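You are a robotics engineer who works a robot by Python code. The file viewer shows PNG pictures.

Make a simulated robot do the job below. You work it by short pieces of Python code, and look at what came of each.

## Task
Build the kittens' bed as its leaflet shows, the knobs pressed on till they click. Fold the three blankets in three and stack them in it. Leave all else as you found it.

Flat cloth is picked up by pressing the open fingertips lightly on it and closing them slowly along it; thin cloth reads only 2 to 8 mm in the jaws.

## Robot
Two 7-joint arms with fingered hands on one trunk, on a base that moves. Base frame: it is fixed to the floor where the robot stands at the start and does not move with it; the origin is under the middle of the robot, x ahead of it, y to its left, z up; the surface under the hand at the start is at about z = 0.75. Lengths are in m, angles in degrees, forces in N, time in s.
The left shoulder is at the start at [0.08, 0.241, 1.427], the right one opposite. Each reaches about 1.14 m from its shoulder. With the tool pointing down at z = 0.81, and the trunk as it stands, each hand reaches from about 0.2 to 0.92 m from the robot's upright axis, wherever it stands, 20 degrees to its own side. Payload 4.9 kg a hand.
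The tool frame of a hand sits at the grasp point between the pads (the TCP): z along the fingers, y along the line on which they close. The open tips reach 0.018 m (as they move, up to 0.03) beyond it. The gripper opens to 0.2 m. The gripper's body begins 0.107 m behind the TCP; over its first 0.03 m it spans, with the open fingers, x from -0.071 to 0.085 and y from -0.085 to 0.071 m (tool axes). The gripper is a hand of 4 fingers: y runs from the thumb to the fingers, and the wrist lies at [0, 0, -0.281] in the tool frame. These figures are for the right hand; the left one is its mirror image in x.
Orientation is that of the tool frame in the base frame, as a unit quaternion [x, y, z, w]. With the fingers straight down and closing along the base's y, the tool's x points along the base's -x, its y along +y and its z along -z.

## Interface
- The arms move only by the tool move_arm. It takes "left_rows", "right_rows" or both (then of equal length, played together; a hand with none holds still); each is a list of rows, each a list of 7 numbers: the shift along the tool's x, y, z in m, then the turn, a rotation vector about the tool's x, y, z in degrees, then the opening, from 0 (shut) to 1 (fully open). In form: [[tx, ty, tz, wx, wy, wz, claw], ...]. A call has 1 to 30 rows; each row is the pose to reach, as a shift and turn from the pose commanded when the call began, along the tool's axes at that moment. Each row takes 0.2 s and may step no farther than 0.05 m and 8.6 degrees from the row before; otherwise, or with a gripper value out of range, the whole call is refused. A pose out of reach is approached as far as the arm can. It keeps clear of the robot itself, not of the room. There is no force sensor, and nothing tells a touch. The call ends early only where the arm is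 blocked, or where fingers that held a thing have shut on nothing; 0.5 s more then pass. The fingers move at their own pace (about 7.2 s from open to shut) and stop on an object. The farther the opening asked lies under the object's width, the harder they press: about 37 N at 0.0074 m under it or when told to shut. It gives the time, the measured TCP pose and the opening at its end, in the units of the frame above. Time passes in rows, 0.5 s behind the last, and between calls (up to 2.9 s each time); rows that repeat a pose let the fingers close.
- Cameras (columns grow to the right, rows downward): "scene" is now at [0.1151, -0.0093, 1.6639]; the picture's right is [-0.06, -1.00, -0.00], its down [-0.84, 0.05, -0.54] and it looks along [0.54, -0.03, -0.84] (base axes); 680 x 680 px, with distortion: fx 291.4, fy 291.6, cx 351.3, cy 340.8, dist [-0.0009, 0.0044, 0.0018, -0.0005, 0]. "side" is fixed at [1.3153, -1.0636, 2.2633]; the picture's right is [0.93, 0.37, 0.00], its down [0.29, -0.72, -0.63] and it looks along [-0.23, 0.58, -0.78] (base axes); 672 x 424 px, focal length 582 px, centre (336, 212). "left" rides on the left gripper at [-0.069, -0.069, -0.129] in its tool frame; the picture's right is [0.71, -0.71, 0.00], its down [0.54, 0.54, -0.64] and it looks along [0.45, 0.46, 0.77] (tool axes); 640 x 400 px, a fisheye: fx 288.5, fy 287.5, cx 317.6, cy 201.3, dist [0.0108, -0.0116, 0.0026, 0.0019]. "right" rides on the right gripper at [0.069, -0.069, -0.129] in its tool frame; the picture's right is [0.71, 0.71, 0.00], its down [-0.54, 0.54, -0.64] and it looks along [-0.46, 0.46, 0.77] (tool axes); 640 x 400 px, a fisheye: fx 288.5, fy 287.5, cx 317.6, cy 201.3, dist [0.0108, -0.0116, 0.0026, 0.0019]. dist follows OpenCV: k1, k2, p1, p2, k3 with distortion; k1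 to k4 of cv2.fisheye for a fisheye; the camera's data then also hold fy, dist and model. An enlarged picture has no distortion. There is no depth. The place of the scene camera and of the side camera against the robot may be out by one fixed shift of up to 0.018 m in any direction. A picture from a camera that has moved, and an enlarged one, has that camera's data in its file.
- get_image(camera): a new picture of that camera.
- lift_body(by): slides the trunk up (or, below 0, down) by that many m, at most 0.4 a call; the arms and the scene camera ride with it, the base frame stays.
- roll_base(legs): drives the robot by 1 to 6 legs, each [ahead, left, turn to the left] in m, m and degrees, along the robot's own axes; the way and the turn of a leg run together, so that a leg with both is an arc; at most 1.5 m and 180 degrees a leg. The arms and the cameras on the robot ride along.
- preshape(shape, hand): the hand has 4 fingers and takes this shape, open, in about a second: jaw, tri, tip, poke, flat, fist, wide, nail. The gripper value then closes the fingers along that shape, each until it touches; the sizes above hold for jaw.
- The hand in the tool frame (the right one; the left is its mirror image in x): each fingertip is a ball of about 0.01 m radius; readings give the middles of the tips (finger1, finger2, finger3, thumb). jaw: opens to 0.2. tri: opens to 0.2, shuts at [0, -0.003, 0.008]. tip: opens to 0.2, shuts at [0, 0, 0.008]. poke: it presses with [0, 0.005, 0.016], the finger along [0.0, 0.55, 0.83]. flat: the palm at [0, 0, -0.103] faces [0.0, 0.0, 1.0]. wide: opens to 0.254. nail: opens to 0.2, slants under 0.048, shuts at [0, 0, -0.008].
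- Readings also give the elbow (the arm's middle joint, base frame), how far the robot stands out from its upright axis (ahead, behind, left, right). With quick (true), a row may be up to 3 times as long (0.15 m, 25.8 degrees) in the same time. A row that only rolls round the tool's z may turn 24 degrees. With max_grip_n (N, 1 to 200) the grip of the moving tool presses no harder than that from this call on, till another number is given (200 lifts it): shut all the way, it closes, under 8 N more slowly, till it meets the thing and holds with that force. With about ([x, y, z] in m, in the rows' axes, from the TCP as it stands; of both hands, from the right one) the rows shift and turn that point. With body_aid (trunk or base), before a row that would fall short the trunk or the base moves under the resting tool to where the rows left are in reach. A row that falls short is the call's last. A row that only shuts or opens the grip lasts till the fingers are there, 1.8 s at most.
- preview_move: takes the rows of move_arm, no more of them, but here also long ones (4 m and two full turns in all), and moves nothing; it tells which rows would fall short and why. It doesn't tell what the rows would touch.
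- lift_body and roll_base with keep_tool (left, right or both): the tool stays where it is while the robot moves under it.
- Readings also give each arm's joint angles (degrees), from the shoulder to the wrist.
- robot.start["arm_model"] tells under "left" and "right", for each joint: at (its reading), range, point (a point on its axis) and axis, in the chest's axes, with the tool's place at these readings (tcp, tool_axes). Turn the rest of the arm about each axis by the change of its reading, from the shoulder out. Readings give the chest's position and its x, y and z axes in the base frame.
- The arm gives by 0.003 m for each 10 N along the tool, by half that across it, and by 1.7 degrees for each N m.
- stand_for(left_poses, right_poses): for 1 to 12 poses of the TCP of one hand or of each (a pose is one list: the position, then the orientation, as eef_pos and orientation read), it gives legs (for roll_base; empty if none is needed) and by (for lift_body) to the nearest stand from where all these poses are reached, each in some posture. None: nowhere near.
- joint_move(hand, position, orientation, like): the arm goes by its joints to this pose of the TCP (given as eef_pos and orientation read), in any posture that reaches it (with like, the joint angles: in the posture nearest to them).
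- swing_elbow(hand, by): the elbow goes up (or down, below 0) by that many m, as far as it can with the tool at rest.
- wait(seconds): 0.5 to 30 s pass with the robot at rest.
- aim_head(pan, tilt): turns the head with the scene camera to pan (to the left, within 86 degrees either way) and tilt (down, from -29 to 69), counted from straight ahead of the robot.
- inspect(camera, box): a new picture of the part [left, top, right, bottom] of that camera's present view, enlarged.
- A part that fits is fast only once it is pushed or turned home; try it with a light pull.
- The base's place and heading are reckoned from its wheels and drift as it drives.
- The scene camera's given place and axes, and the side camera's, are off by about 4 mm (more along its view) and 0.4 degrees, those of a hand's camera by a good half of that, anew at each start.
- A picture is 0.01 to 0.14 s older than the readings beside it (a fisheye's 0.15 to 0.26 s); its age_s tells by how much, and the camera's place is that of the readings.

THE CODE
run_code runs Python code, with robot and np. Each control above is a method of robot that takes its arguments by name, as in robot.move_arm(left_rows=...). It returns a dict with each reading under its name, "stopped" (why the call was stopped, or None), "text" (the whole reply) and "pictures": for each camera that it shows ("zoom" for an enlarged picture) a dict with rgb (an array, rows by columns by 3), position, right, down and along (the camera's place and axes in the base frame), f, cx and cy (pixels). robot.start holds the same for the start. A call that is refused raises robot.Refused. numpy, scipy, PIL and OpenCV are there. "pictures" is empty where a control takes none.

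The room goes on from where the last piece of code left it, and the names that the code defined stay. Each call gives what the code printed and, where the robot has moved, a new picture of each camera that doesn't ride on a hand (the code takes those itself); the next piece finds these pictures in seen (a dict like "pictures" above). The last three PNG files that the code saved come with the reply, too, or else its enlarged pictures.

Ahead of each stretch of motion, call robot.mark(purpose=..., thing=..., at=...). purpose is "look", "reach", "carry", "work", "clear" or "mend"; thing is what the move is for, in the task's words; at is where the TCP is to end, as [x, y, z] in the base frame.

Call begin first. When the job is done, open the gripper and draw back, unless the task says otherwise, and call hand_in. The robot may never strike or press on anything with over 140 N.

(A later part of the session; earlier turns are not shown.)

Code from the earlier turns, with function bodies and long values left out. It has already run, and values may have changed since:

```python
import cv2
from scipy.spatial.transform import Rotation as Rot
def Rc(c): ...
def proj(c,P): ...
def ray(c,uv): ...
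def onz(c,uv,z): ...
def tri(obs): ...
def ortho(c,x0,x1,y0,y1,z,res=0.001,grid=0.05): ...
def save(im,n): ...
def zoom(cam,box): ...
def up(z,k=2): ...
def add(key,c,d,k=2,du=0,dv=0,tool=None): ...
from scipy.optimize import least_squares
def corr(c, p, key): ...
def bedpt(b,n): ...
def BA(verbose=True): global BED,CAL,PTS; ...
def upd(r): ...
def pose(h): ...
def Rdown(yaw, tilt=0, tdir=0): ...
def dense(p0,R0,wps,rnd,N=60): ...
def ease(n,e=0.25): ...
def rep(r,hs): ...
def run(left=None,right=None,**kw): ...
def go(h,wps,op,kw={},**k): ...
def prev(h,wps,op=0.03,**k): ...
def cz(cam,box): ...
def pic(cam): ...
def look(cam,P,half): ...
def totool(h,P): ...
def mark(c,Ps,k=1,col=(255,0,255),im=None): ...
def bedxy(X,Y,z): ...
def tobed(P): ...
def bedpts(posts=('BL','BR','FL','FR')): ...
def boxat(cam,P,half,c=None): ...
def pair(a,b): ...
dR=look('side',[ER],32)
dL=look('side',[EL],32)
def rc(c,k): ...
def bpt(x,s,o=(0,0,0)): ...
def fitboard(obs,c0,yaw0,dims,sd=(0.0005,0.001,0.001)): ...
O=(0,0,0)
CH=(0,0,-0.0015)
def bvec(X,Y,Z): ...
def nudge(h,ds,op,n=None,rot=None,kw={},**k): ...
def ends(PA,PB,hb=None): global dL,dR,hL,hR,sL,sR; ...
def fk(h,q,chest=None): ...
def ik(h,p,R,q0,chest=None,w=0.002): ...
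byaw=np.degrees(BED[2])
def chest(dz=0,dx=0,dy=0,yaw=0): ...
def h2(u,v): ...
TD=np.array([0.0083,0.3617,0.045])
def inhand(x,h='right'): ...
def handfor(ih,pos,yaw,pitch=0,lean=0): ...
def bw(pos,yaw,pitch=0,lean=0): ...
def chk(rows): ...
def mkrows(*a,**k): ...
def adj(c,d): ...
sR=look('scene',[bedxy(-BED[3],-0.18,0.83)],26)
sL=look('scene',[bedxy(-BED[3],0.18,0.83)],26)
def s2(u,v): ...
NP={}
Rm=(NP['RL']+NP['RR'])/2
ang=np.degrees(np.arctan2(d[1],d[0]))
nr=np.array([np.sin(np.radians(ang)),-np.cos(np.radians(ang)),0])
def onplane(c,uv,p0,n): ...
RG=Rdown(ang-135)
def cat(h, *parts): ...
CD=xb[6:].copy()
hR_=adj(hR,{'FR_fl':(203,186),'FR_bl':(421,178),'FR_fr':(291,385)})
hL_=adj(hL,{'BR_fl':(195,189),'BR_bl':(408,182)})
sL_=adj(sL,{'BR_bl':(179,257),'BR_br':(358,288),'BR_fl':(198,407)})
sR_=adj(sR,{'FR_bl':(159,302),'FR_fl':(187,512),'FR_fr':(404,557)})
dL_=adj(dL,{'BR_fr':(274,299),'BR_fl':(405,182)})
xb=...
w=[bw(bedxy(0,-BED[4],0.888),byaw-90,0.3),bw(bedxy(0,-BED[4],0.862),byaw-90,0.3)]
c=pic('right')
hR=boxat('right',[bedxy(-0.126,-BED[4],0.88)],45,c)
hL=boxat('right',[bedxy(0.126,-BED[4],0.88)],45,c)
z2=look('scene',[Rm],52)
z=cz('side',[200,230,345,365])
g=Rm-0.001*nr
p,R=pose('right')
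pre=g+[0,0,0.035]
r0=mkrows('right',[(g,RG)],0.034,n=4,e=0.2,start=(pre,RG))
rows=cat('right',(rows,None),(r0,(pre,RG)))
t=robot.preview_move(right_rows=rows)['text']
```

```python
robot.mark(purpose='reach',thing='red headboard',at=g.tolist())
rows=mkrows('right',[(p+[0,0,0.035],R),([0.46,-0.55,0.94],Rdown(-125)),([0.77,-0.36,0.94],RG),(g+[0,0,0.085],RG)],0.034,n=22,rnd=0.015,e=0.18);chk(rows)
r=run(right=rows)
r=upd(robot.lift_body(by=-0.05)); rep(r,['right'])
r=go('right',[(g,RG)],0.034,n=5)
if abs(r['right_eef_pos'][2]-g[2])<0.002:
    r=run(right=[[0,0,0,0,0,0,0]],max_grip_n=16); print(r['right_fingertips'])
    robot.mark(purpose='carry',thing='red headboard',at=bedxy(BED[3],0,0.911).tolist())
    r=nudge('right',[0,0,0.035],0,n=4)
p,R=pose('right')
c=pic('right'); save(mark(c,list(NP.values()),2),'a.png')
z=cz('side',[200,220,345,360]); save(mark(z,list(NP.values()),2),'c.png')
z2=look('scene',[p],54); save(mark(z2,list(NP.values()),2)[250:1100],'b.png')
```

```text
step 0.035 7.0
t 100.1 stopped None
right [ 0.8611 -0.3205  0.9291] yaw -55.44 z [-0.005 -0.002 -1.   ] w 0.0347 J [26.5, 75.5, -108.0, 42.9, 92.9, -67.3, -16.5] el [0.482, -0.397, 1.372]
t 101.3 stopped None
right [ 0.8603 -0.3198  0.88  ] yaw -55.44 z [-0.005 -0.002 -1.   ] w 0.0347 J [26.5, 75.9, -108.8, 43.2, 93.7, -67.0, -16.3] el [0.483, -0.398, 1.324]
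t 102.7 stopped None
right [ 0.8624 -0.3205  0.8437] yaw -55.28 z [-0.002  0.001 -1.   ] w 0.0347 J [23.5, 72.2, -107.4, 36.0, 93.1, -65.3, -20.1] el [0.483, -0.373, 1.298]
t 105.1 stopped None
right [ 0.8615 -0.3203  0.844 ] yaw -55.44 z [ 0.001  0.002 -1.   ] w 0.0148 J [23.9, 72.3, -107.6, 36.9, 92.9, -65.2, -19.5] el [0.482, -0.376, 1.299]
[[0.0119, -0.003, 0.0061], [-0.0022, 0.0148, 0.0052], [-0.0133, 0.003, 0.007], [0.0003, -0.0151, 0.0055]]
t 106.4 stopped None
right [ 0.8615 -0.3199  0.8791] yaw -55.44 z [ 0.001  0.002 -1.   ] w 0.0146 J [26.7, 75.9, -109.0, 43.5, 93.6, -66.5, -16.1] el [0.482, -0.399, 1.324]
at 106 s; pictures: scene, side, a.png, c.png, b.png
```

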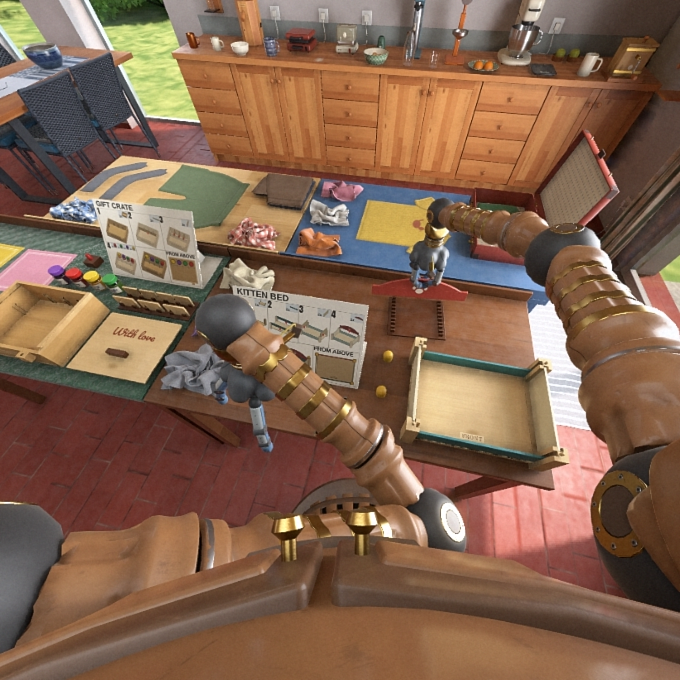

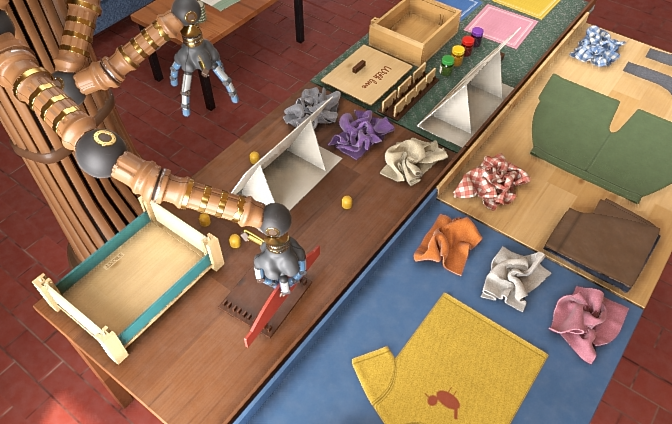

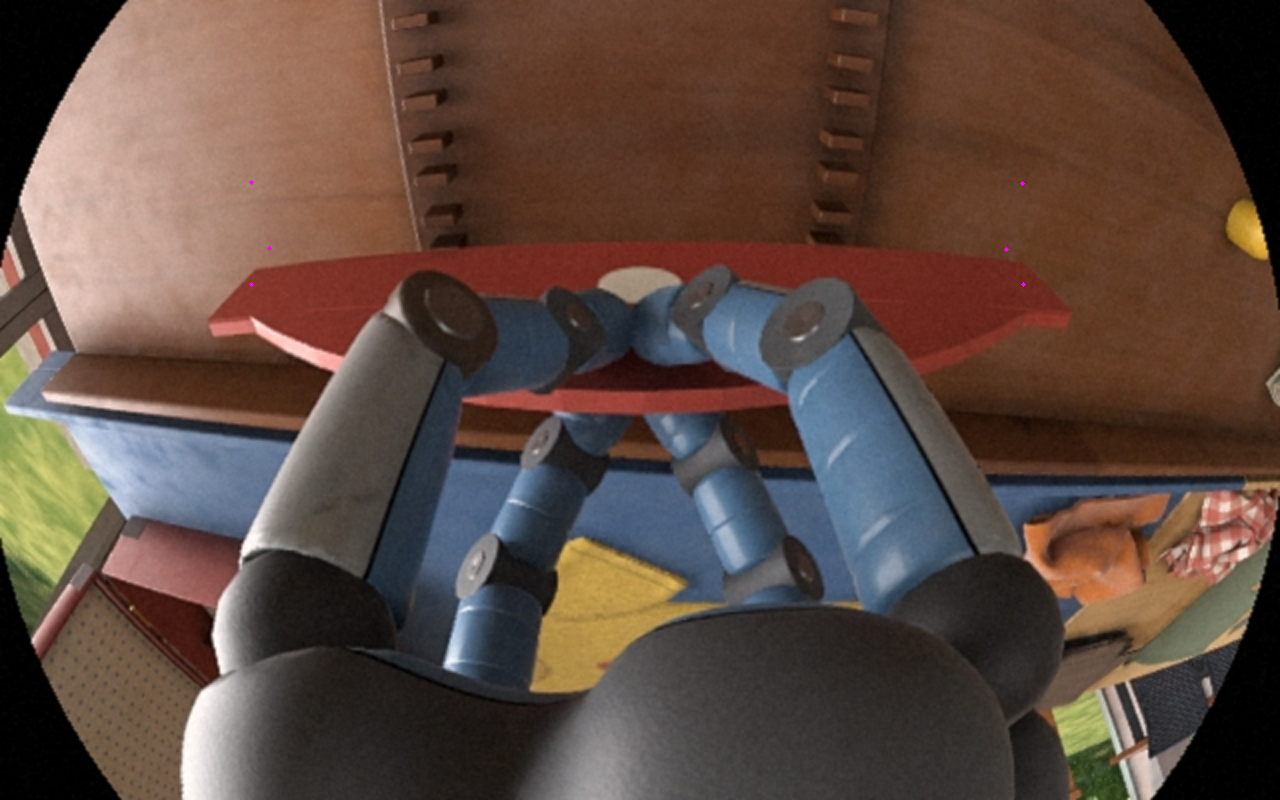

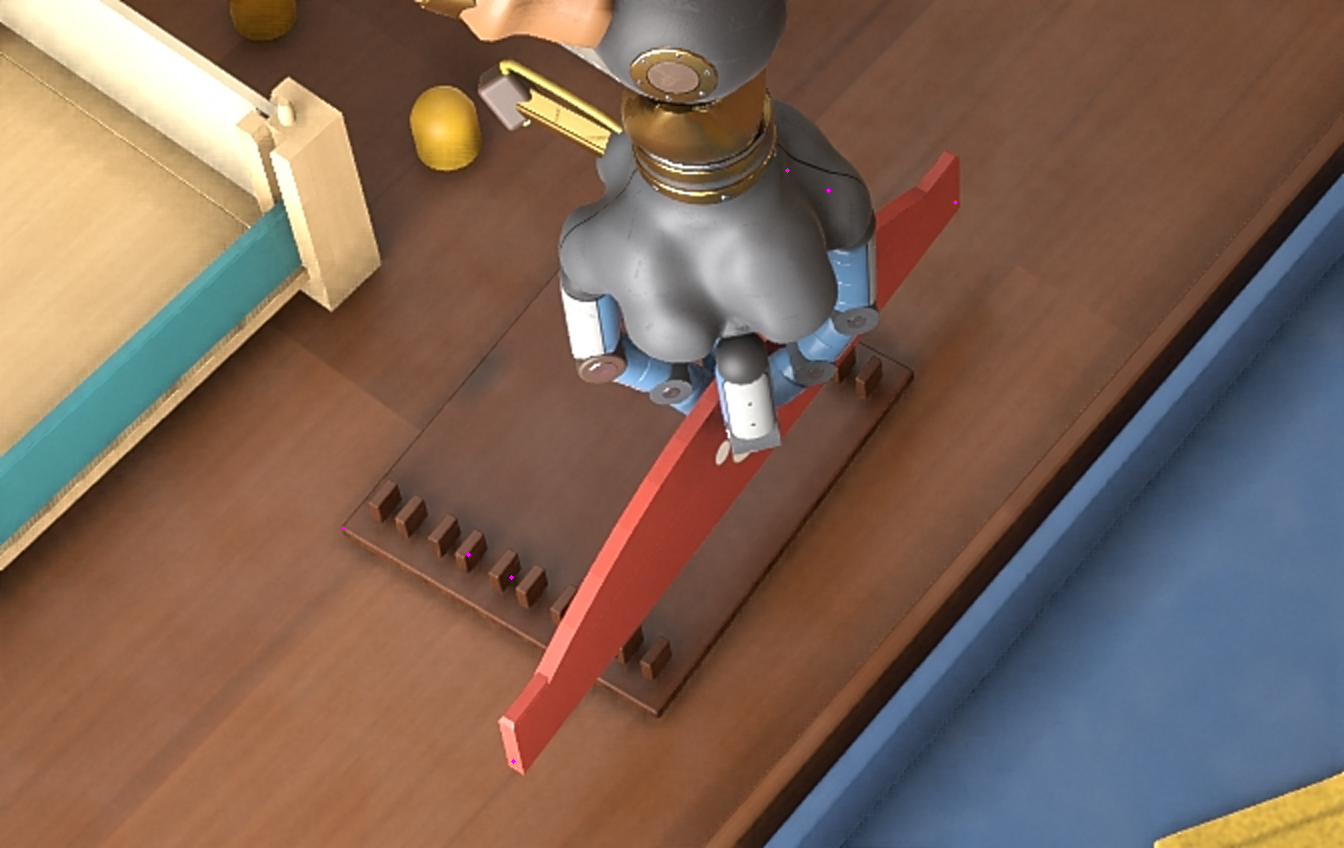

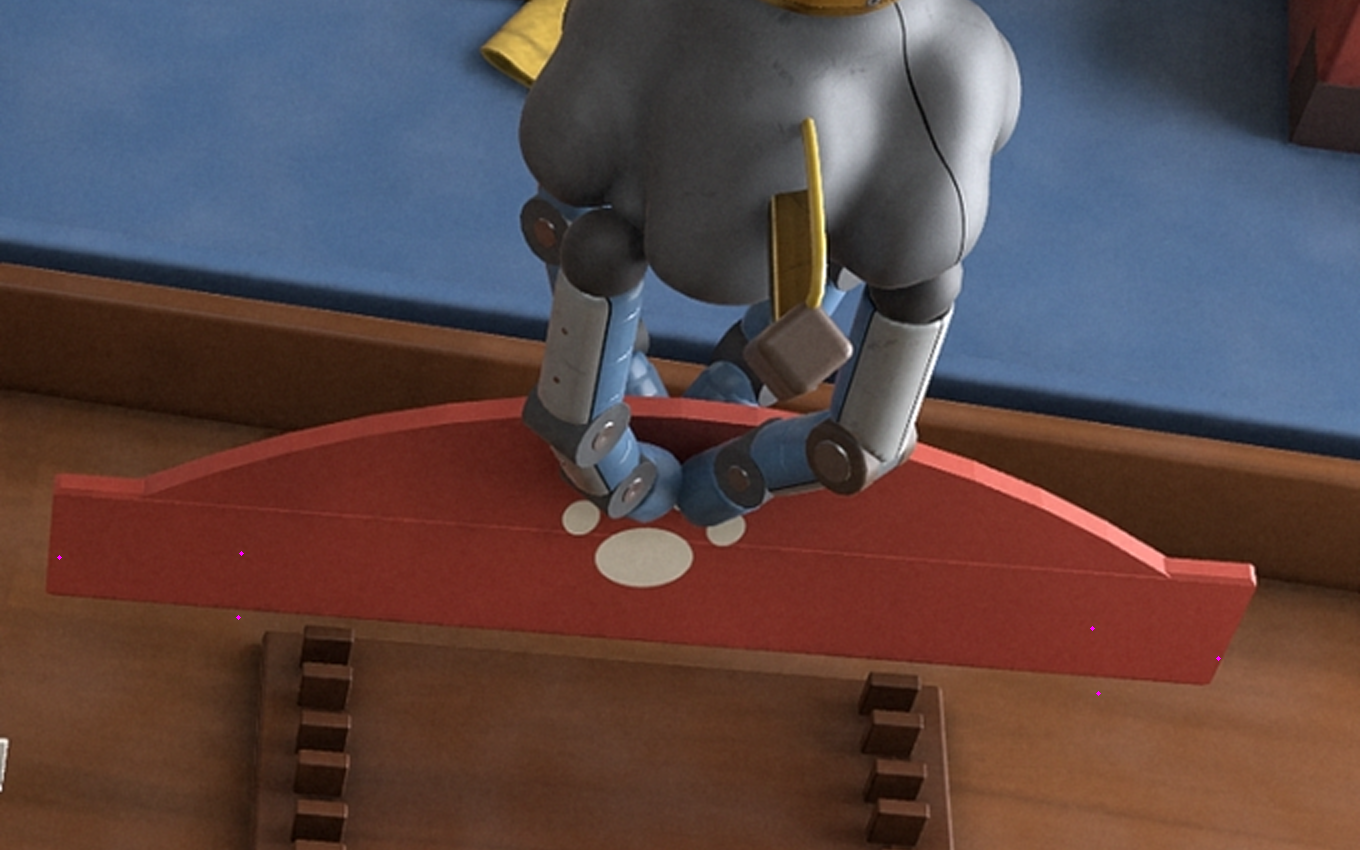

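```python
xb=fitboard([(c,h2(252,269),(-1,-1,0),O),(c,h2(1024,264),(-1,1,0),O),(c,h2(209,321),(-1,-1,1),CH),(c,h2(1071,313),(-1,1,1),CH),(z2,s2(47,593),(-1,1,0),O),(z2,s2(1210,684),(-1,-1,0),O),(z2,s2(1256,585),(-1,-1,1),CH),(z,h2(507,719),(0,-1,1),O),(z,h2(524,774),(1,-1,0),O),(z,h2(953,154),(0,1,1),O)],p-[0,0,0.09],np.radians(ang-90),TD)
IH=inhand(xb);print(IH[0])
w=[bw([0.84,-0.328,0.87],-11),bw([0.76,-0.37,0.915],-13),bw(bedxy(BED[3]+0.02,0,0.915),byaw),bw(bedxy(BED[3],0,0.895),byaw,0.4)]
rows=mkrows('right',w,0,n=17,e=0.25,rnd=0.012);chk(rows)
t=robot.preview_move(right_rows=rows)['text'];print(t)
if t.startswith('every'):
    r=run(right=rows); ends(bedxy(BED[3],-0.18,0.90),bedxy(BED[3],0.18,0.90))
```

```text
mid bottom [ 0.8609 -0.3185  0.7947] yaw,lean,pitch [-9.96  1.42 -0.65] dims [0.009  0.3613 0.045 ] res [ 3.7 -0.1 -1.5 -1.6 -1.3 -0.3  0.8 -0.1  0.1 -0.7  0.7 -1.4  0.1 -0.1
 -1.   2.5 -0.4 -2.5  1.  -0.2  1.4 -0.4  0.   0.2]
bottom end 1 [[0.3847 0.3885 0.7927]] top [[0.3858 0.3891 0.8377]]
bottom end -1 [[0.4183 0.0288 0.7968]] top [[0.4193 0.0294 0.8418]]
[1.41628212e-03 9.85477431e-05 8.43701682e-02]
step 0.033 0.6
every row is in reach
right fingertips at the last pose, as now bent (base frame): [[0.539, -0.443, 0.972], [0.56, -0.447, 0.973], [0.555, -0.463, 0.972], [0.534, -0.46, 0.972]]
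t 111.0 stopped None
right [ 0.5471 -0.4523  0.9788] yaw -60.92 z [ 0.03   0.008 -1.   ] w 0.0151 J [74.7, 93.0, -117.8, 114.7, 79.3, -62.0, 13.0] el [0.233, -0.663, 1.452]
at 111 s; pictures: scene, side, a.png, b.png, c.png
```

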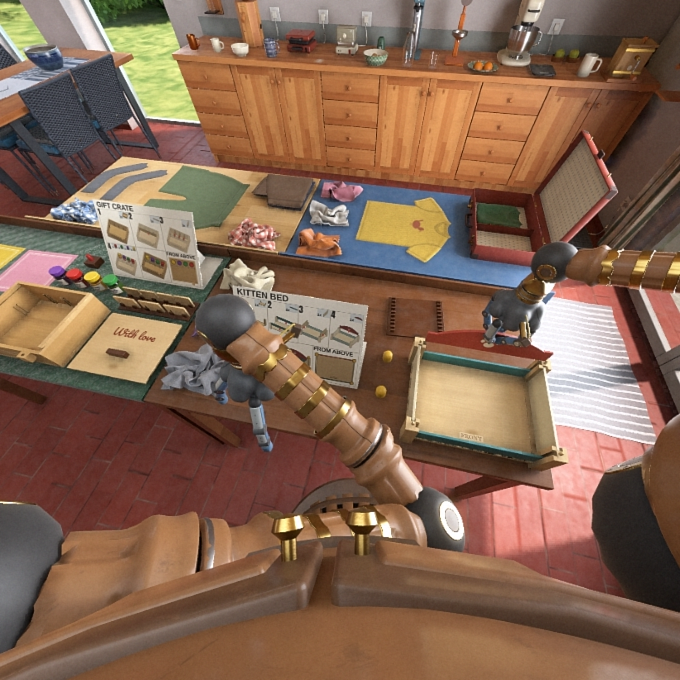

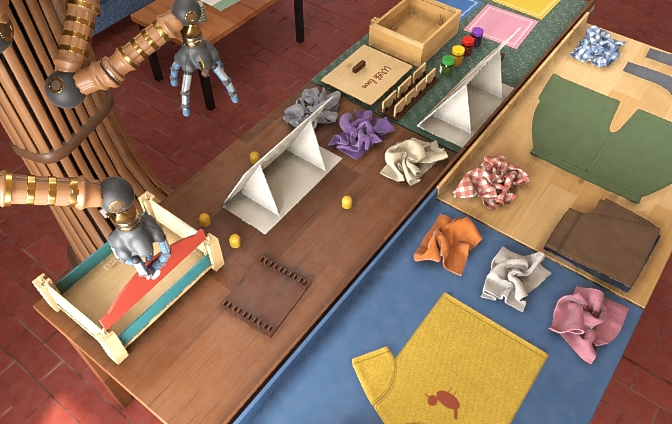

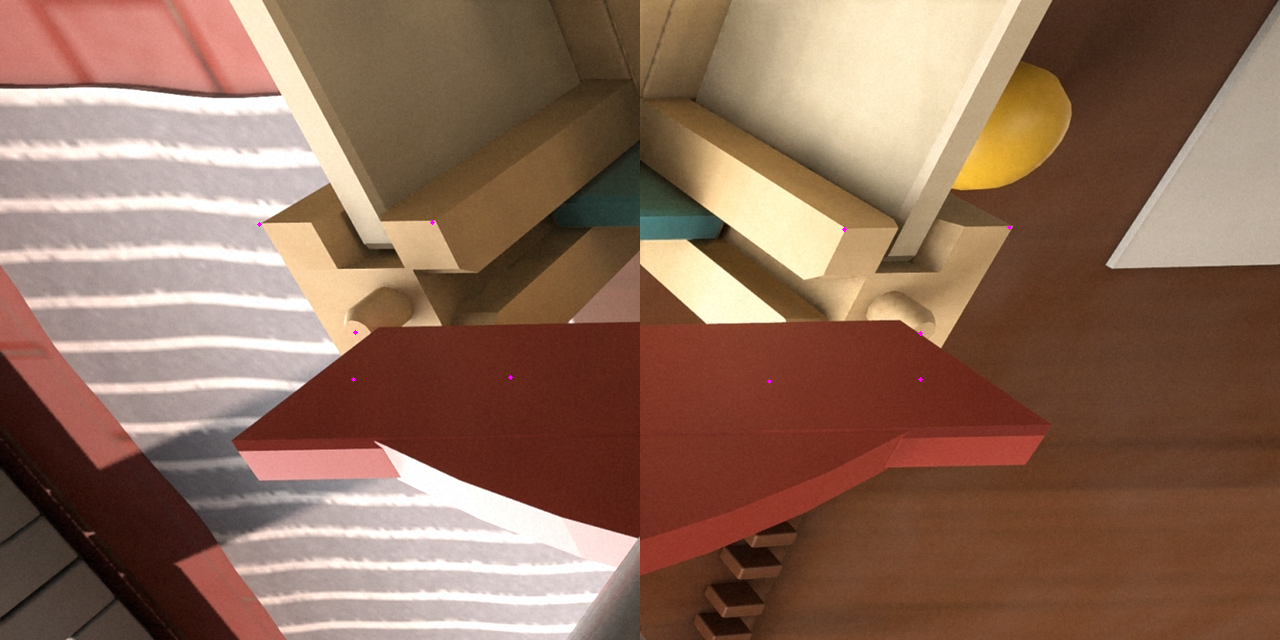

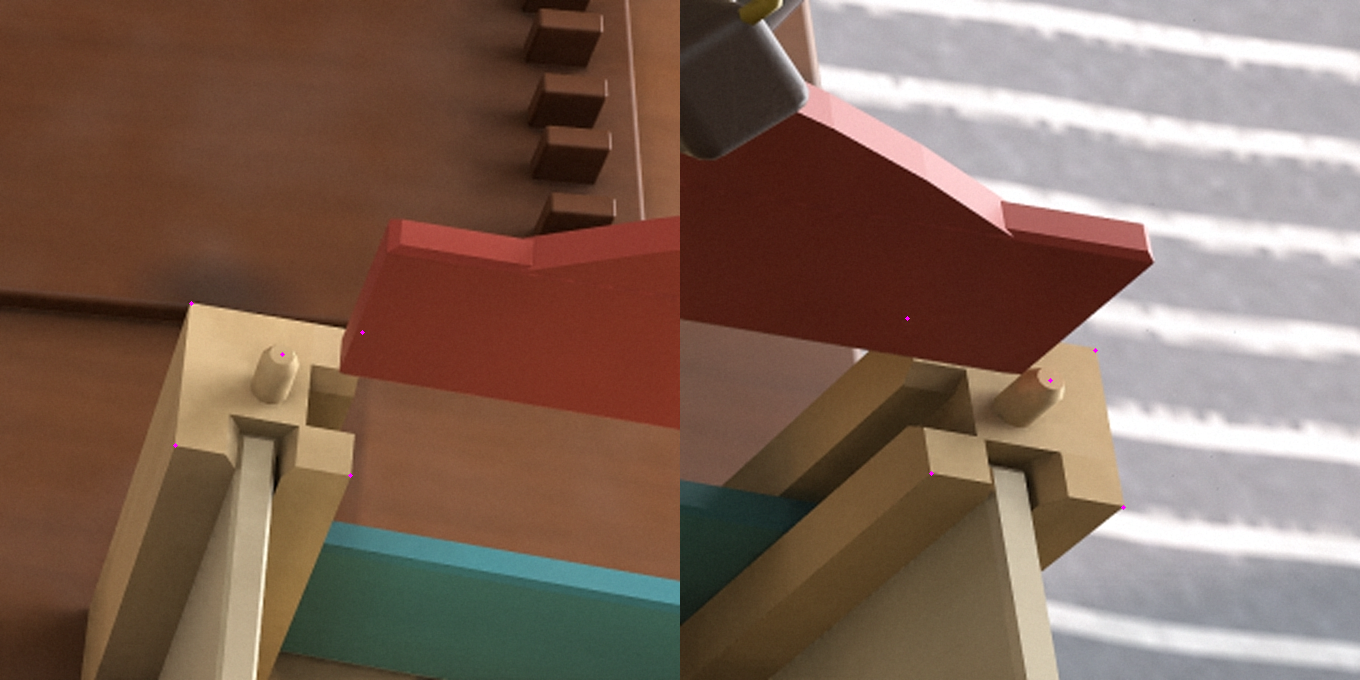

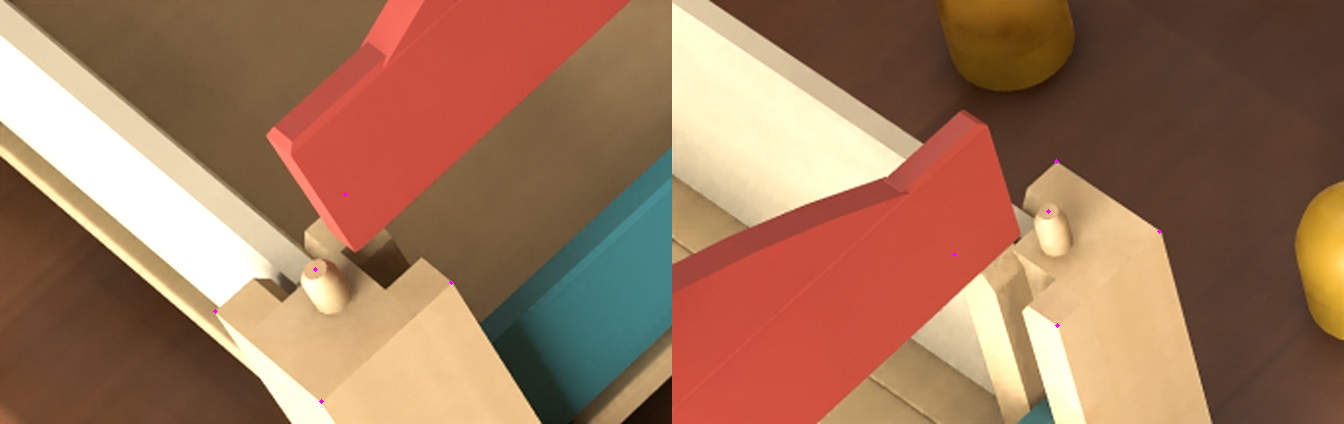

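```python
hR_=adj(hR,{'BR_fr':(261,223),'BR_fl':(433,221)}); hL_=adj(hL,{'BL_fr':(204,228),'BL_fl':(370,226)})
sL_=adj(sL,{'BL_bl':(191,303),'BL_fl':(176,446),'BL_fr':(351,476)}); sR_=adj(sR,{'BR_fl':(251,474),'BR_fr':(444,507),'BR_br':(415,350)})
dR_=adj(dR,{'BR_fr':(216,312),'BR_bl':(452,283)}); dL_=adj(dL,{'BL_fl':(385,162),'BL_bl':(488,231)})
xb=fitboard([(hR_,(373,327),(-1,-1,0),O),(hR_,(232,440),(-1,-1,1),CH),(hL_,(260,320),(-1,1,0),O),(hL_,(411,424),(-1,1,1),CH),(sL_,(339,371),(-1,1,0),O),(sL_,(387,252),(-1,1,1),CH),(sR_,(344,373),(-1,-1,0),O),(sR_,(474,262),(-1,-1,1),CH),(dR_,(355,251),(1,-1,0),O),(dR_,(267,135),(-1,-1,1),CH),(dL_,(348,237),(1,1,0),O)],pose('right')[0]-[0,0,0.085],BED[2],TD)
IH=inhand(xb)
robot.mark(purpose='work',thing='red headboard',at=bedxy(BED[3],0,0.908).tolist())
if np.linalg.norm(xb[:2]-bedxy(BED[3],0,0)[:2])<0.006:
    w=[bw(bedxy(BED[3],0,0.888),byaw,0.3),bw(bedxy(BED[3],0,0.863),byaw,0.3)]
    r=go('right',w,0,n=8,rnd=0.002)
    sR=look('scene',[bedxy(BED[3],-0.18,0.89)],20); sL=look('scene',[bedxy(BED[3],0.18,0.89)],20)
    save(pair(mark(sL,bedpts()),mark(sR,bedpts())),'b.png')
```

```text
mid bottom [ 0.5487 -0.4513  0.8947] yaw,lean,pitch [-14.8   -0.02   0.22] dims [0.0085 0.3621 0.045 ] res [ 1.1  0.6 -1.   0.9 -0.3 -0.2 -1.4  0.2  0.3  0.4  0.1  0.3 -0.1  0.8
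  0.3  0.7  0.4 -0.2  0.  -0.3  1.1 -2.7  0.4  0.4 -0.  -0. ]
bottom end 1 [[0.1339 0.1794 0.8954]] top [[0.1338 0.1793 0.9403]]
bottom end -1 [[ 0.1368 -0.1827  0.894 ]] top [[ 0.1368 -0.1829  0.9389]]
t 113.1 stopped None
right [ 0.5476 -0.4506  0.9467] yaw -61.44 z [ 0.029  0.018 -0.999] w 0.0154 J [73.8, 90.5, -120.1, 112.5, 77.3, -60.3, 13.3] el [0.239, -0.661, 1.43]
at 113 s; pictures: scene, side, b.png
```

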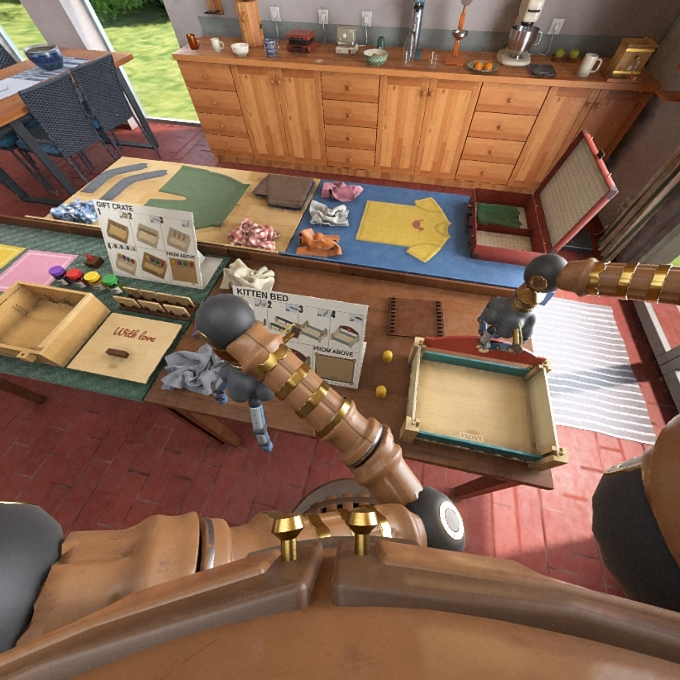

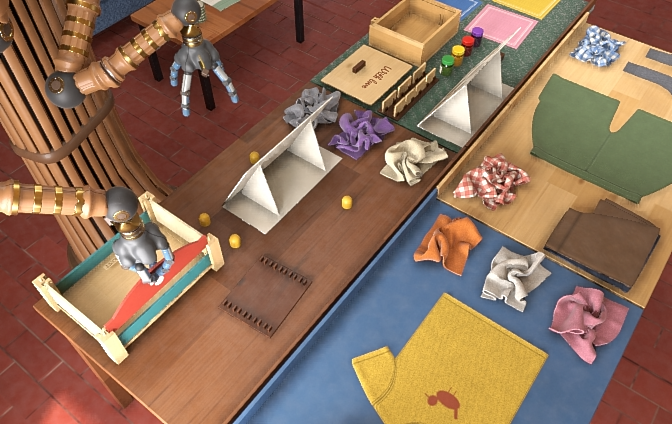

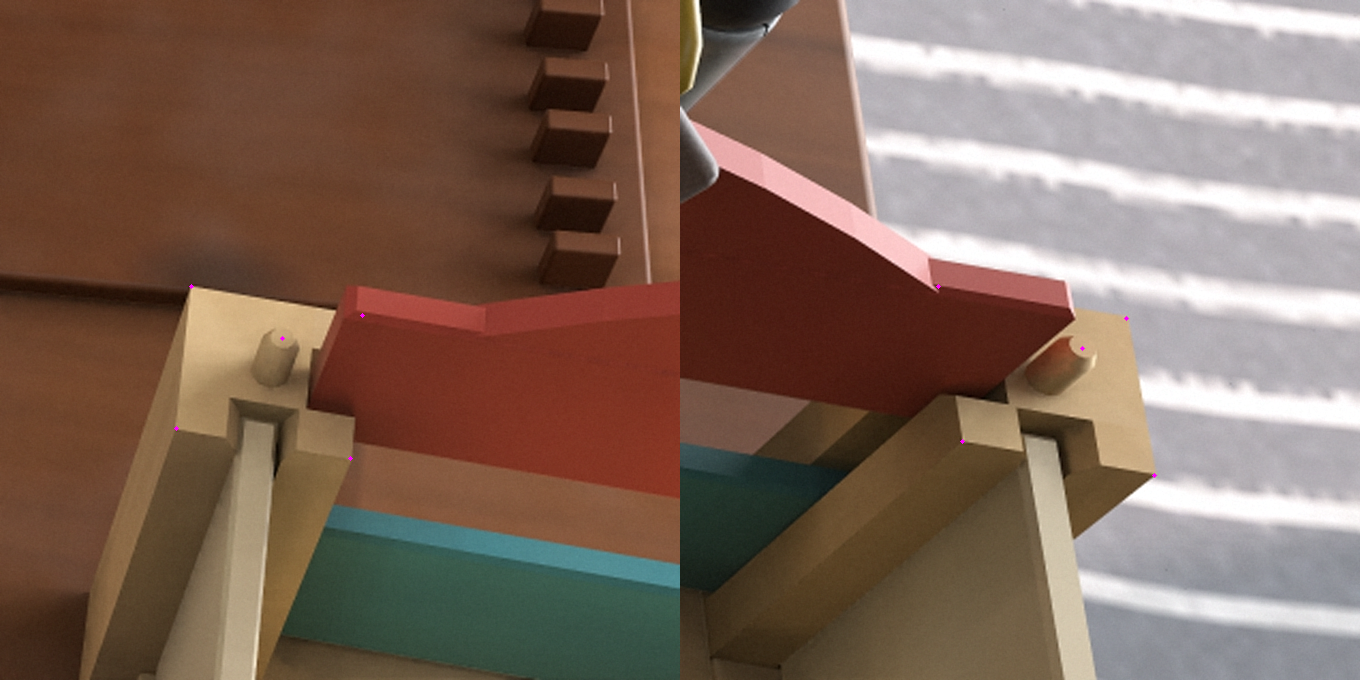

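```python
r=go('right',[bw(bedxy(BED[3],0,0.8235),byaw,0)],0,n=7)
r=run(right=[[0,0,0,0,0,0,0.034/0.2]])
z2=cz('scene',[335,300,425,410]); save(up(z2),'a.png')
z=cz('side',[185,180,285,262]); save(up(z),'b.png')
z3=cz('side',[215,85,365,235]); save(up(z3),'c.png')
```

```text
t 115.0 stopped None
right [ 0.5476 -0.4506  0.9115] yaw -61.07 z [ 0.036  0.002 -0.999] w 0.0154 J [72.6, 87.9, -122.9, 110.3, 73.4, -58.7, 14.3] el [0.247, -0.656, 1.408]
t 116.4 stopped None
right [ 0.5475 -0.4504  0.9076] yaw -60.91 z [ 0.034  0.003 -0.999] w 0.0344 J [72.5, 87.6, -123.1, 110.1, 73.2, -58.6, 14.2] el [0.247, -0.656, 1.406]
at 116 s; pictures: scene, side, a.png, b.png, c.png
```

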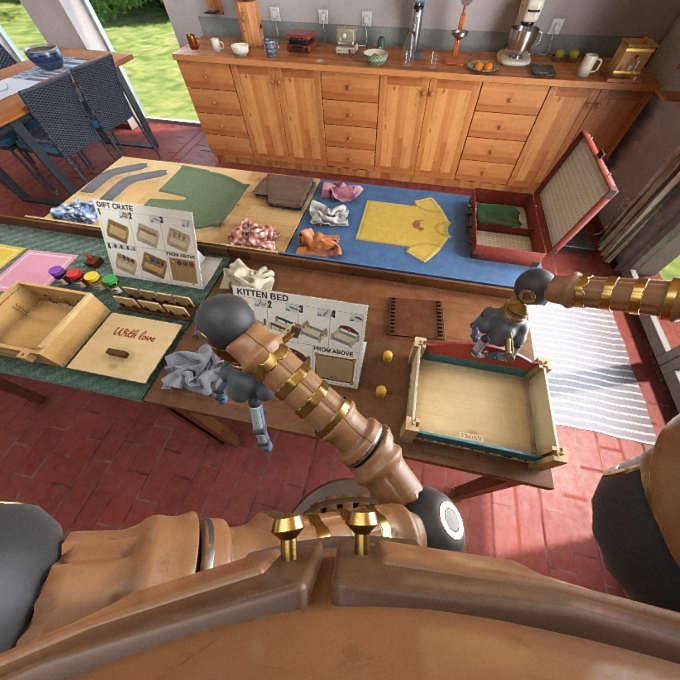

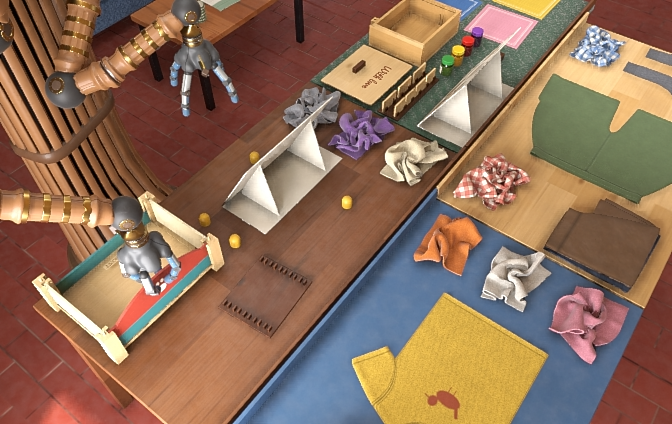

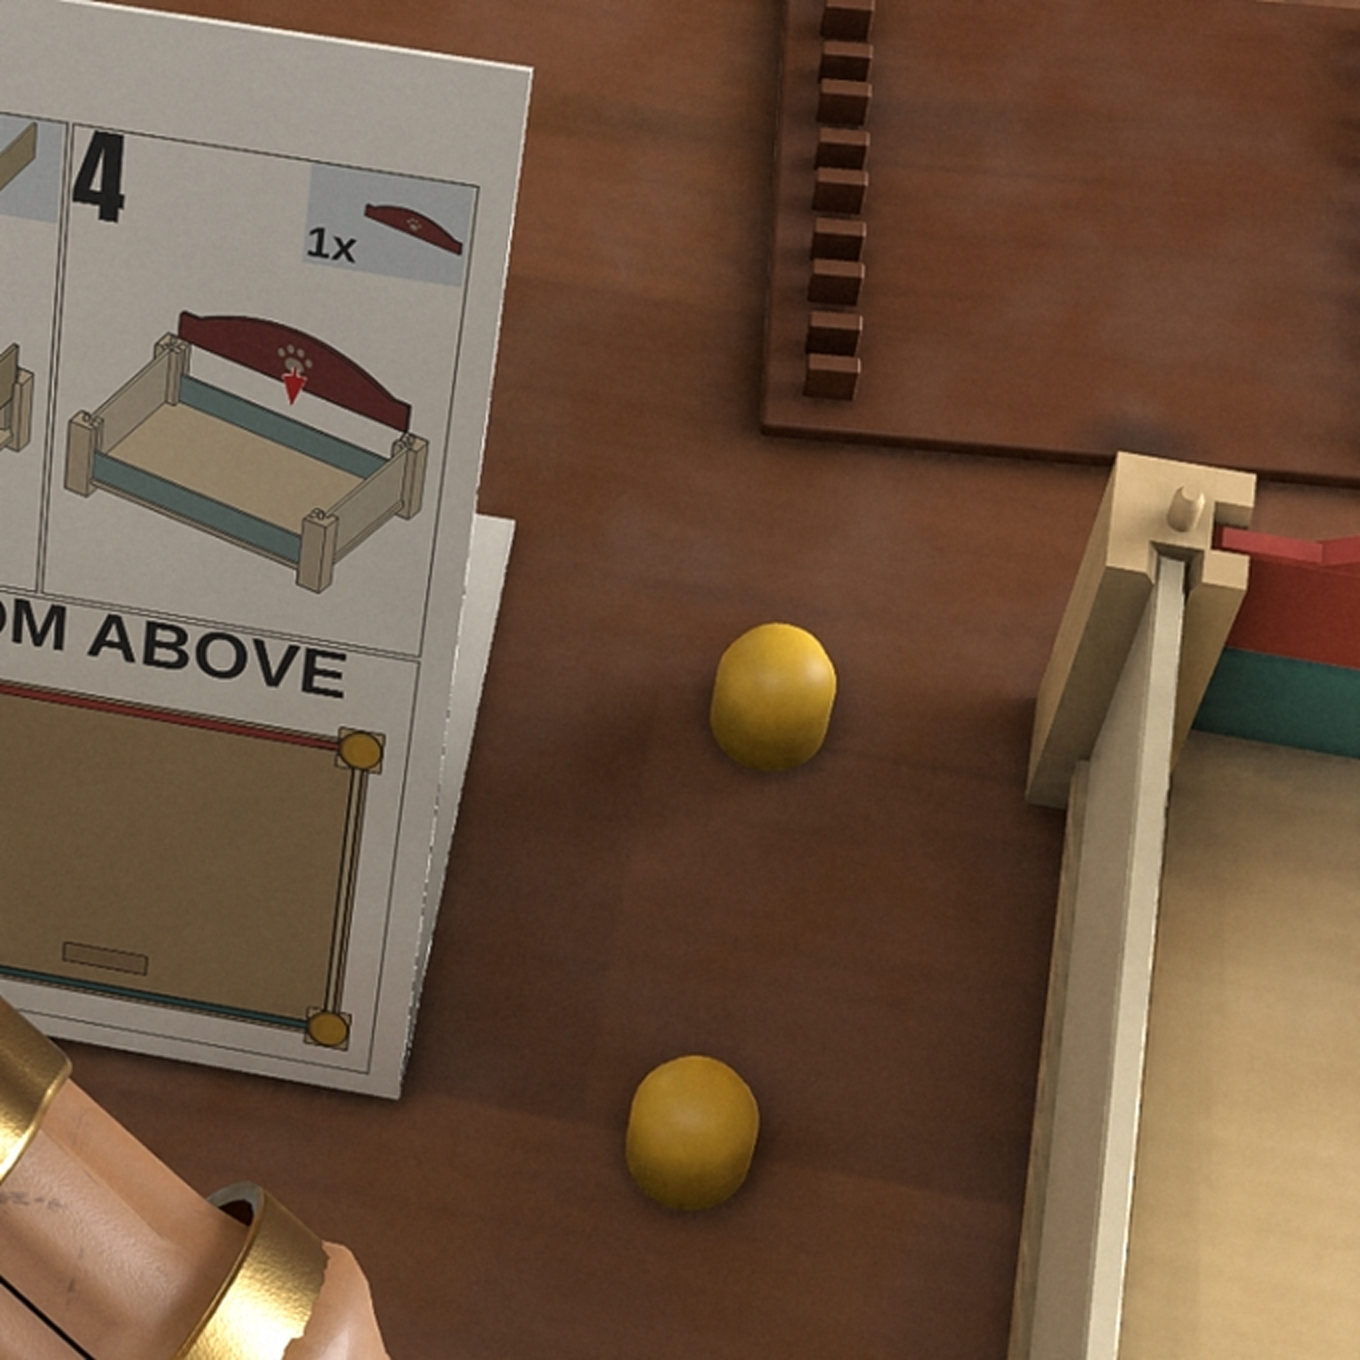

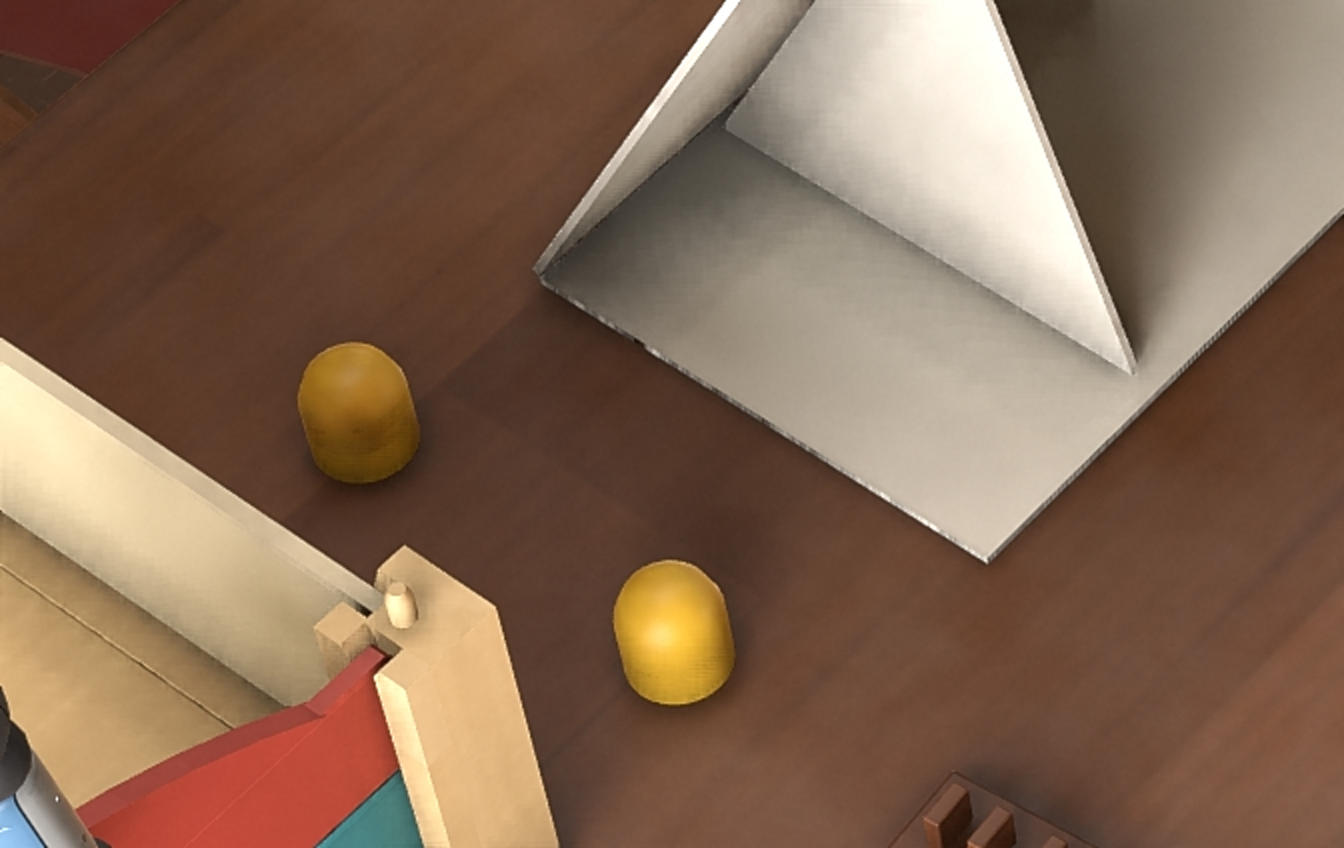

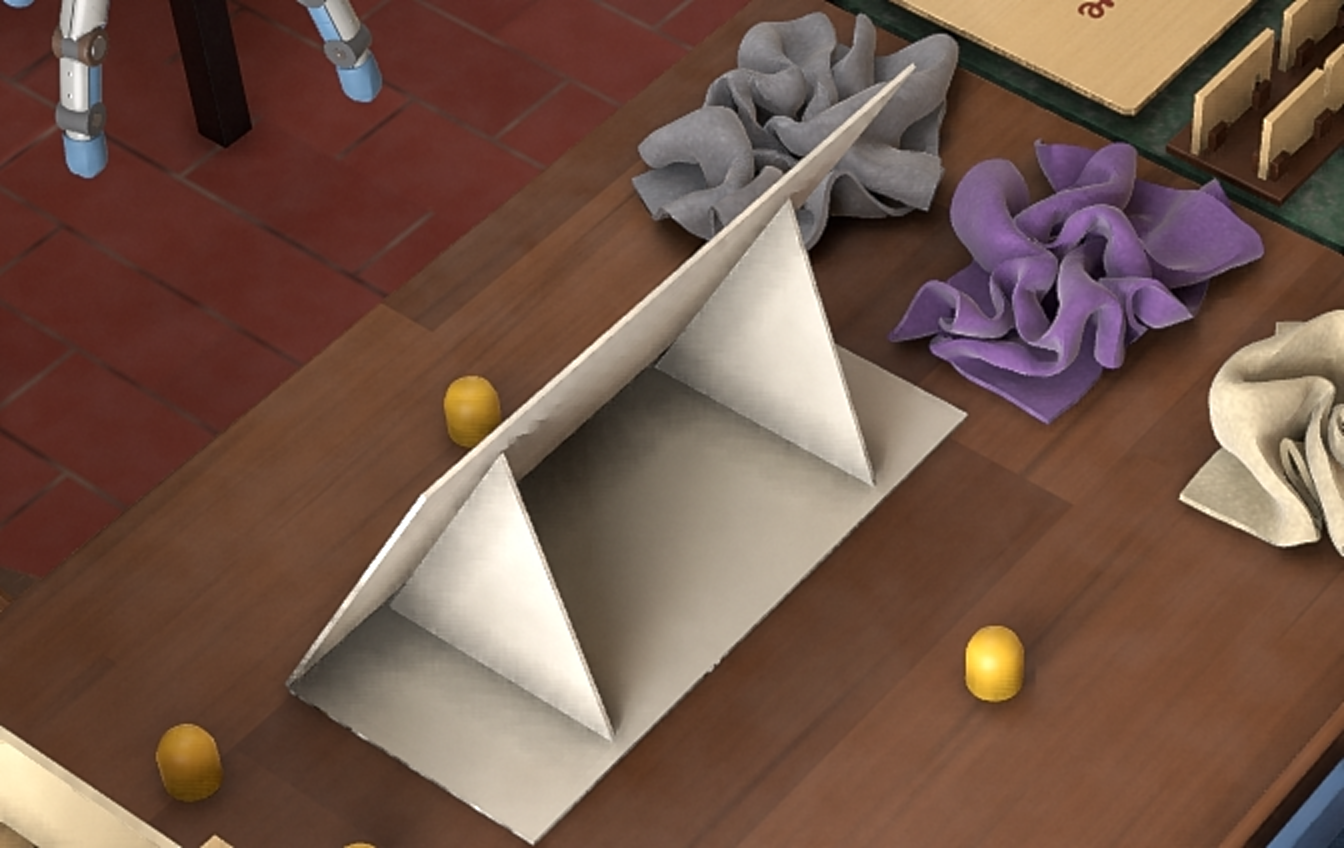

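```python
ZT=BED[6]
def ymask(c):
    h=cv2.cvtColor(cv2.GaussianBlur(c['rgb'],(3,3),0),cv2.COLOR_RGB2HSV); return ((h[...,0]>=15)&(h[...,0]<=32)&(h[...,1]>165)).astype(np.uint8)
def kcont(c,P):
    m=cv2.morphologyEx(ymask(c),cv2.MORPH_OPEN,np.ones((3,3),np.uint8)); cs,_=cv2.findContours(m,cv2.RETR_EXTERNAL,cv2.CHAIN_APPROX_NONE); uv=proj(c,P)[0]
    cs=[k for k in cs if cv2.contourArea(k)>150]
    return min(cs,key=lambda k:np.linalg.norm(k[:,0].mean(0)-uv))[:,0].astype(float)
A24=np.linspace(0,2*np.pi,36,endpoint=False);DIRS=np.stack([np.cos(A24),np.sin(A24)],1)
def kmodel(p,r,h,dm,ax=None):
    pts=[np.c_[r*DIRS,np.zeros(36)]]
    for t in np.linspace(0,np.pi/2,8): pts.append(np.c_[r*np.cos(t)*DIRS,np.full(36,h-dm+dm*np.sin(t))])
    pts=np.vstack(pts)
    if ax is not None: pts=Rot.from_rotvec([ax[0],ax[1],0]).apply(pts)
    return pts+p
def kfit(cams,P0,dims=None,z=None):
    sup=[(c,(kcont(c,np.array(P0)+[0,0,0.02])@DIRS.T).max(0)+0.5) for c in cams]
    def un(x): return np.array([x[0],x[1],x[2] if z is None else z]),(x[3:6] if dims is None else dims)
    def res(x):
        p,d=un(x);M=kmodel(p,*d); return np.concatenate([(proj(c,M)@DIRS.T).max(0)-s for c,s in sup])
    s=least_squares(res,[*P0,0.016,0.04,0.014],loss='soft_l1',x_scale=0.001); p,d=un(s.x); print(p.round(4),np.round(d,4),'rms',s.fun.std().round(2)); return p,np.array(d)
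K1,d1=kfit([z2,z],[0.615,-0.165,ZT]);K2,d2=kfit([z2,z],[0.48,-0.125,ZT])
KD=(d1+d2)/2
k3=look('side',[[0.49,0.19,ZT]],30);k4=look('side',[[0.885,0.12,ZT]],30)
K3,_=kfit([k3],[0.49,0.19,ZT],KD,K1[2]);K4,_=kfit([k4],[0.885,0.12,ZT],KD,K1[2])
LF={}
LF['TR']=tri([(z2,h2(533,67)),(z3,h2(423,497))]);LF['FR']=tri([(z2,h2(400,1099)),(z3,h2(288,685))]);LF['BR']=tri([(z2,h2(516,520)),(z3,h2(533,843))])
print(LF); LF={k:v[0] for k,v in LF.items()}
LF['TL']=onz(z3,h2(912,65),LF['TR'][2]);LF['BL']=onz(z3,h2(967,413),LF['BR'][2]);LF['FL']=LF['FR']+LF['BL']-LF['BR'];print(LF)
for k,v in dict(K1=K1,K2=K2,K3=K3,K4=K4,**LF).items(): print(k,tobed(v).round(3))
```

```text
[ 0.6179 -0.1737  0.7463] [0.0177 0.0412 0.0218] rms 0.95
[ 0.4853 -0.1346  0.7459] [0.0175 0.038  0.0137] rms 0.49
[0.5102 0.1772 0.7463] [0.0176 0.0396 0.0177] rms 3.64
[0.8892 0.1067 0.7463] [0.0176 0.0396 0.0177] rms 0.67
{'TR': (array([ 0.6495, -0.0951,  1.0124]), [0.0004, 0.0004]), 'FR': (array([ 0.5041, -0.0564,  0.7507]), [0.0009, 0.0009]), 'BR': (array([ 0.6897, -0.1056,  0.7494]), [0.0001, 0.0001])}
{'TR': array([ 0.6495, -0.0951,  1.0124]), 'FR': array([ 0.5041, -0.0564,  0.7507]), 'BR': array([ 0.6897, -0.1056,  0.7494]), 'TL': array([0.75504978, 0.31072359, 1.0124    ]), 'BL': array([0.79501228, 0.30225853, 0.7494    ]), 'FL': array([0.60941228, 0.35145853, 0.7507    ])}
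K1 [[0.129 0.284 0.746]]
K2 [[-0.009  0.287  0.746]]
K3 [[-0.067  0.595  0.746]]
K4 [[0.317 0.626 0.746]]
TR [[0.139 0.369 1.012]]
FR [[-0.012  0.368  0.751]]
BR [[0.18  0.369 0.749]]
TL [[0.134 0.788 1.012]]
BL [[0.175 0.79  0.749]]
FL [[-0.017  0.789  0.751]]
at 116 s; pictures: 287_zoom.png, 289_zoom.png
```

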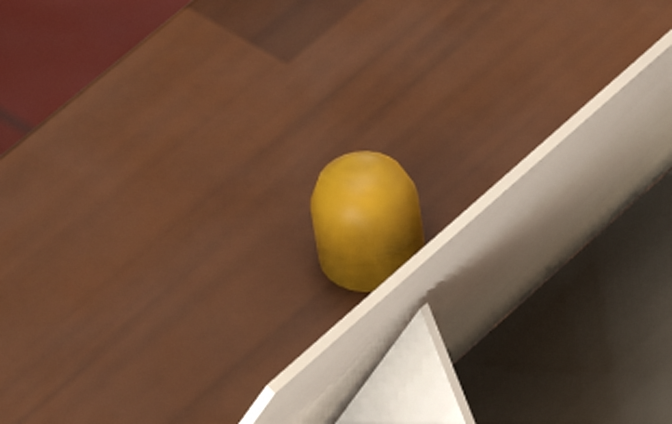

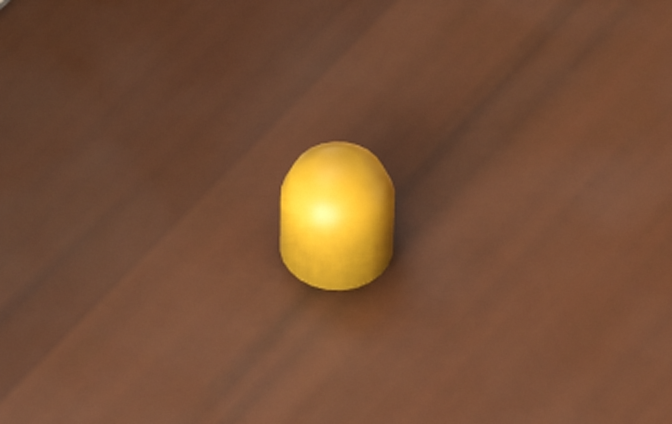

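```python
KD=np.array([0.0175,0.039,0.015]); RB=Rdown(byaw-45)
g=np.array([K1[0],K1[1],ZT+0.027])
robot.mark(purpose='reach',thing='first knob',at=g.tolist())
p,R=pose('right')
rows=mkrows('right',[(p+[0,0,0.04],RB),(g+bvec(0,-0.004,0.17),RB),(g+[0,0,0.06],RB),(g,RB)],lambda t:0.034 if t<0.1 else 0.05,n=21,rnd=0.012,e=0.25);chk(rows)
t=robot.preview_move(right_rows=rows)['text'];print(t)
r=run(right=rows)
c=pic('right'); save(mark(c,kmodel(K1,*KD)[::3],2),'a.png')
```

```text
step 0.031 0.7
every row is in reach
right fingertips at the last pose, as now bent (base frame): [[0.604, -0.152, 0.764], [0.642, -0.161, 0.765], [0.632, -0.198, 0.765], [0.595, -0.188, 0.765]]
t 120.9 stopped None
right [ 0.618  -0.1745  0.7732] yaw -60.51 z [-0.005 -0.004 -1.   ] w 0.0493 J [38.0, 70.6, -122.2, 90.2, 67.2, -60.1, 34.6] el [0.428, -0.469, 1.277]
at 121 s; pictures: scene, side, a.png
```

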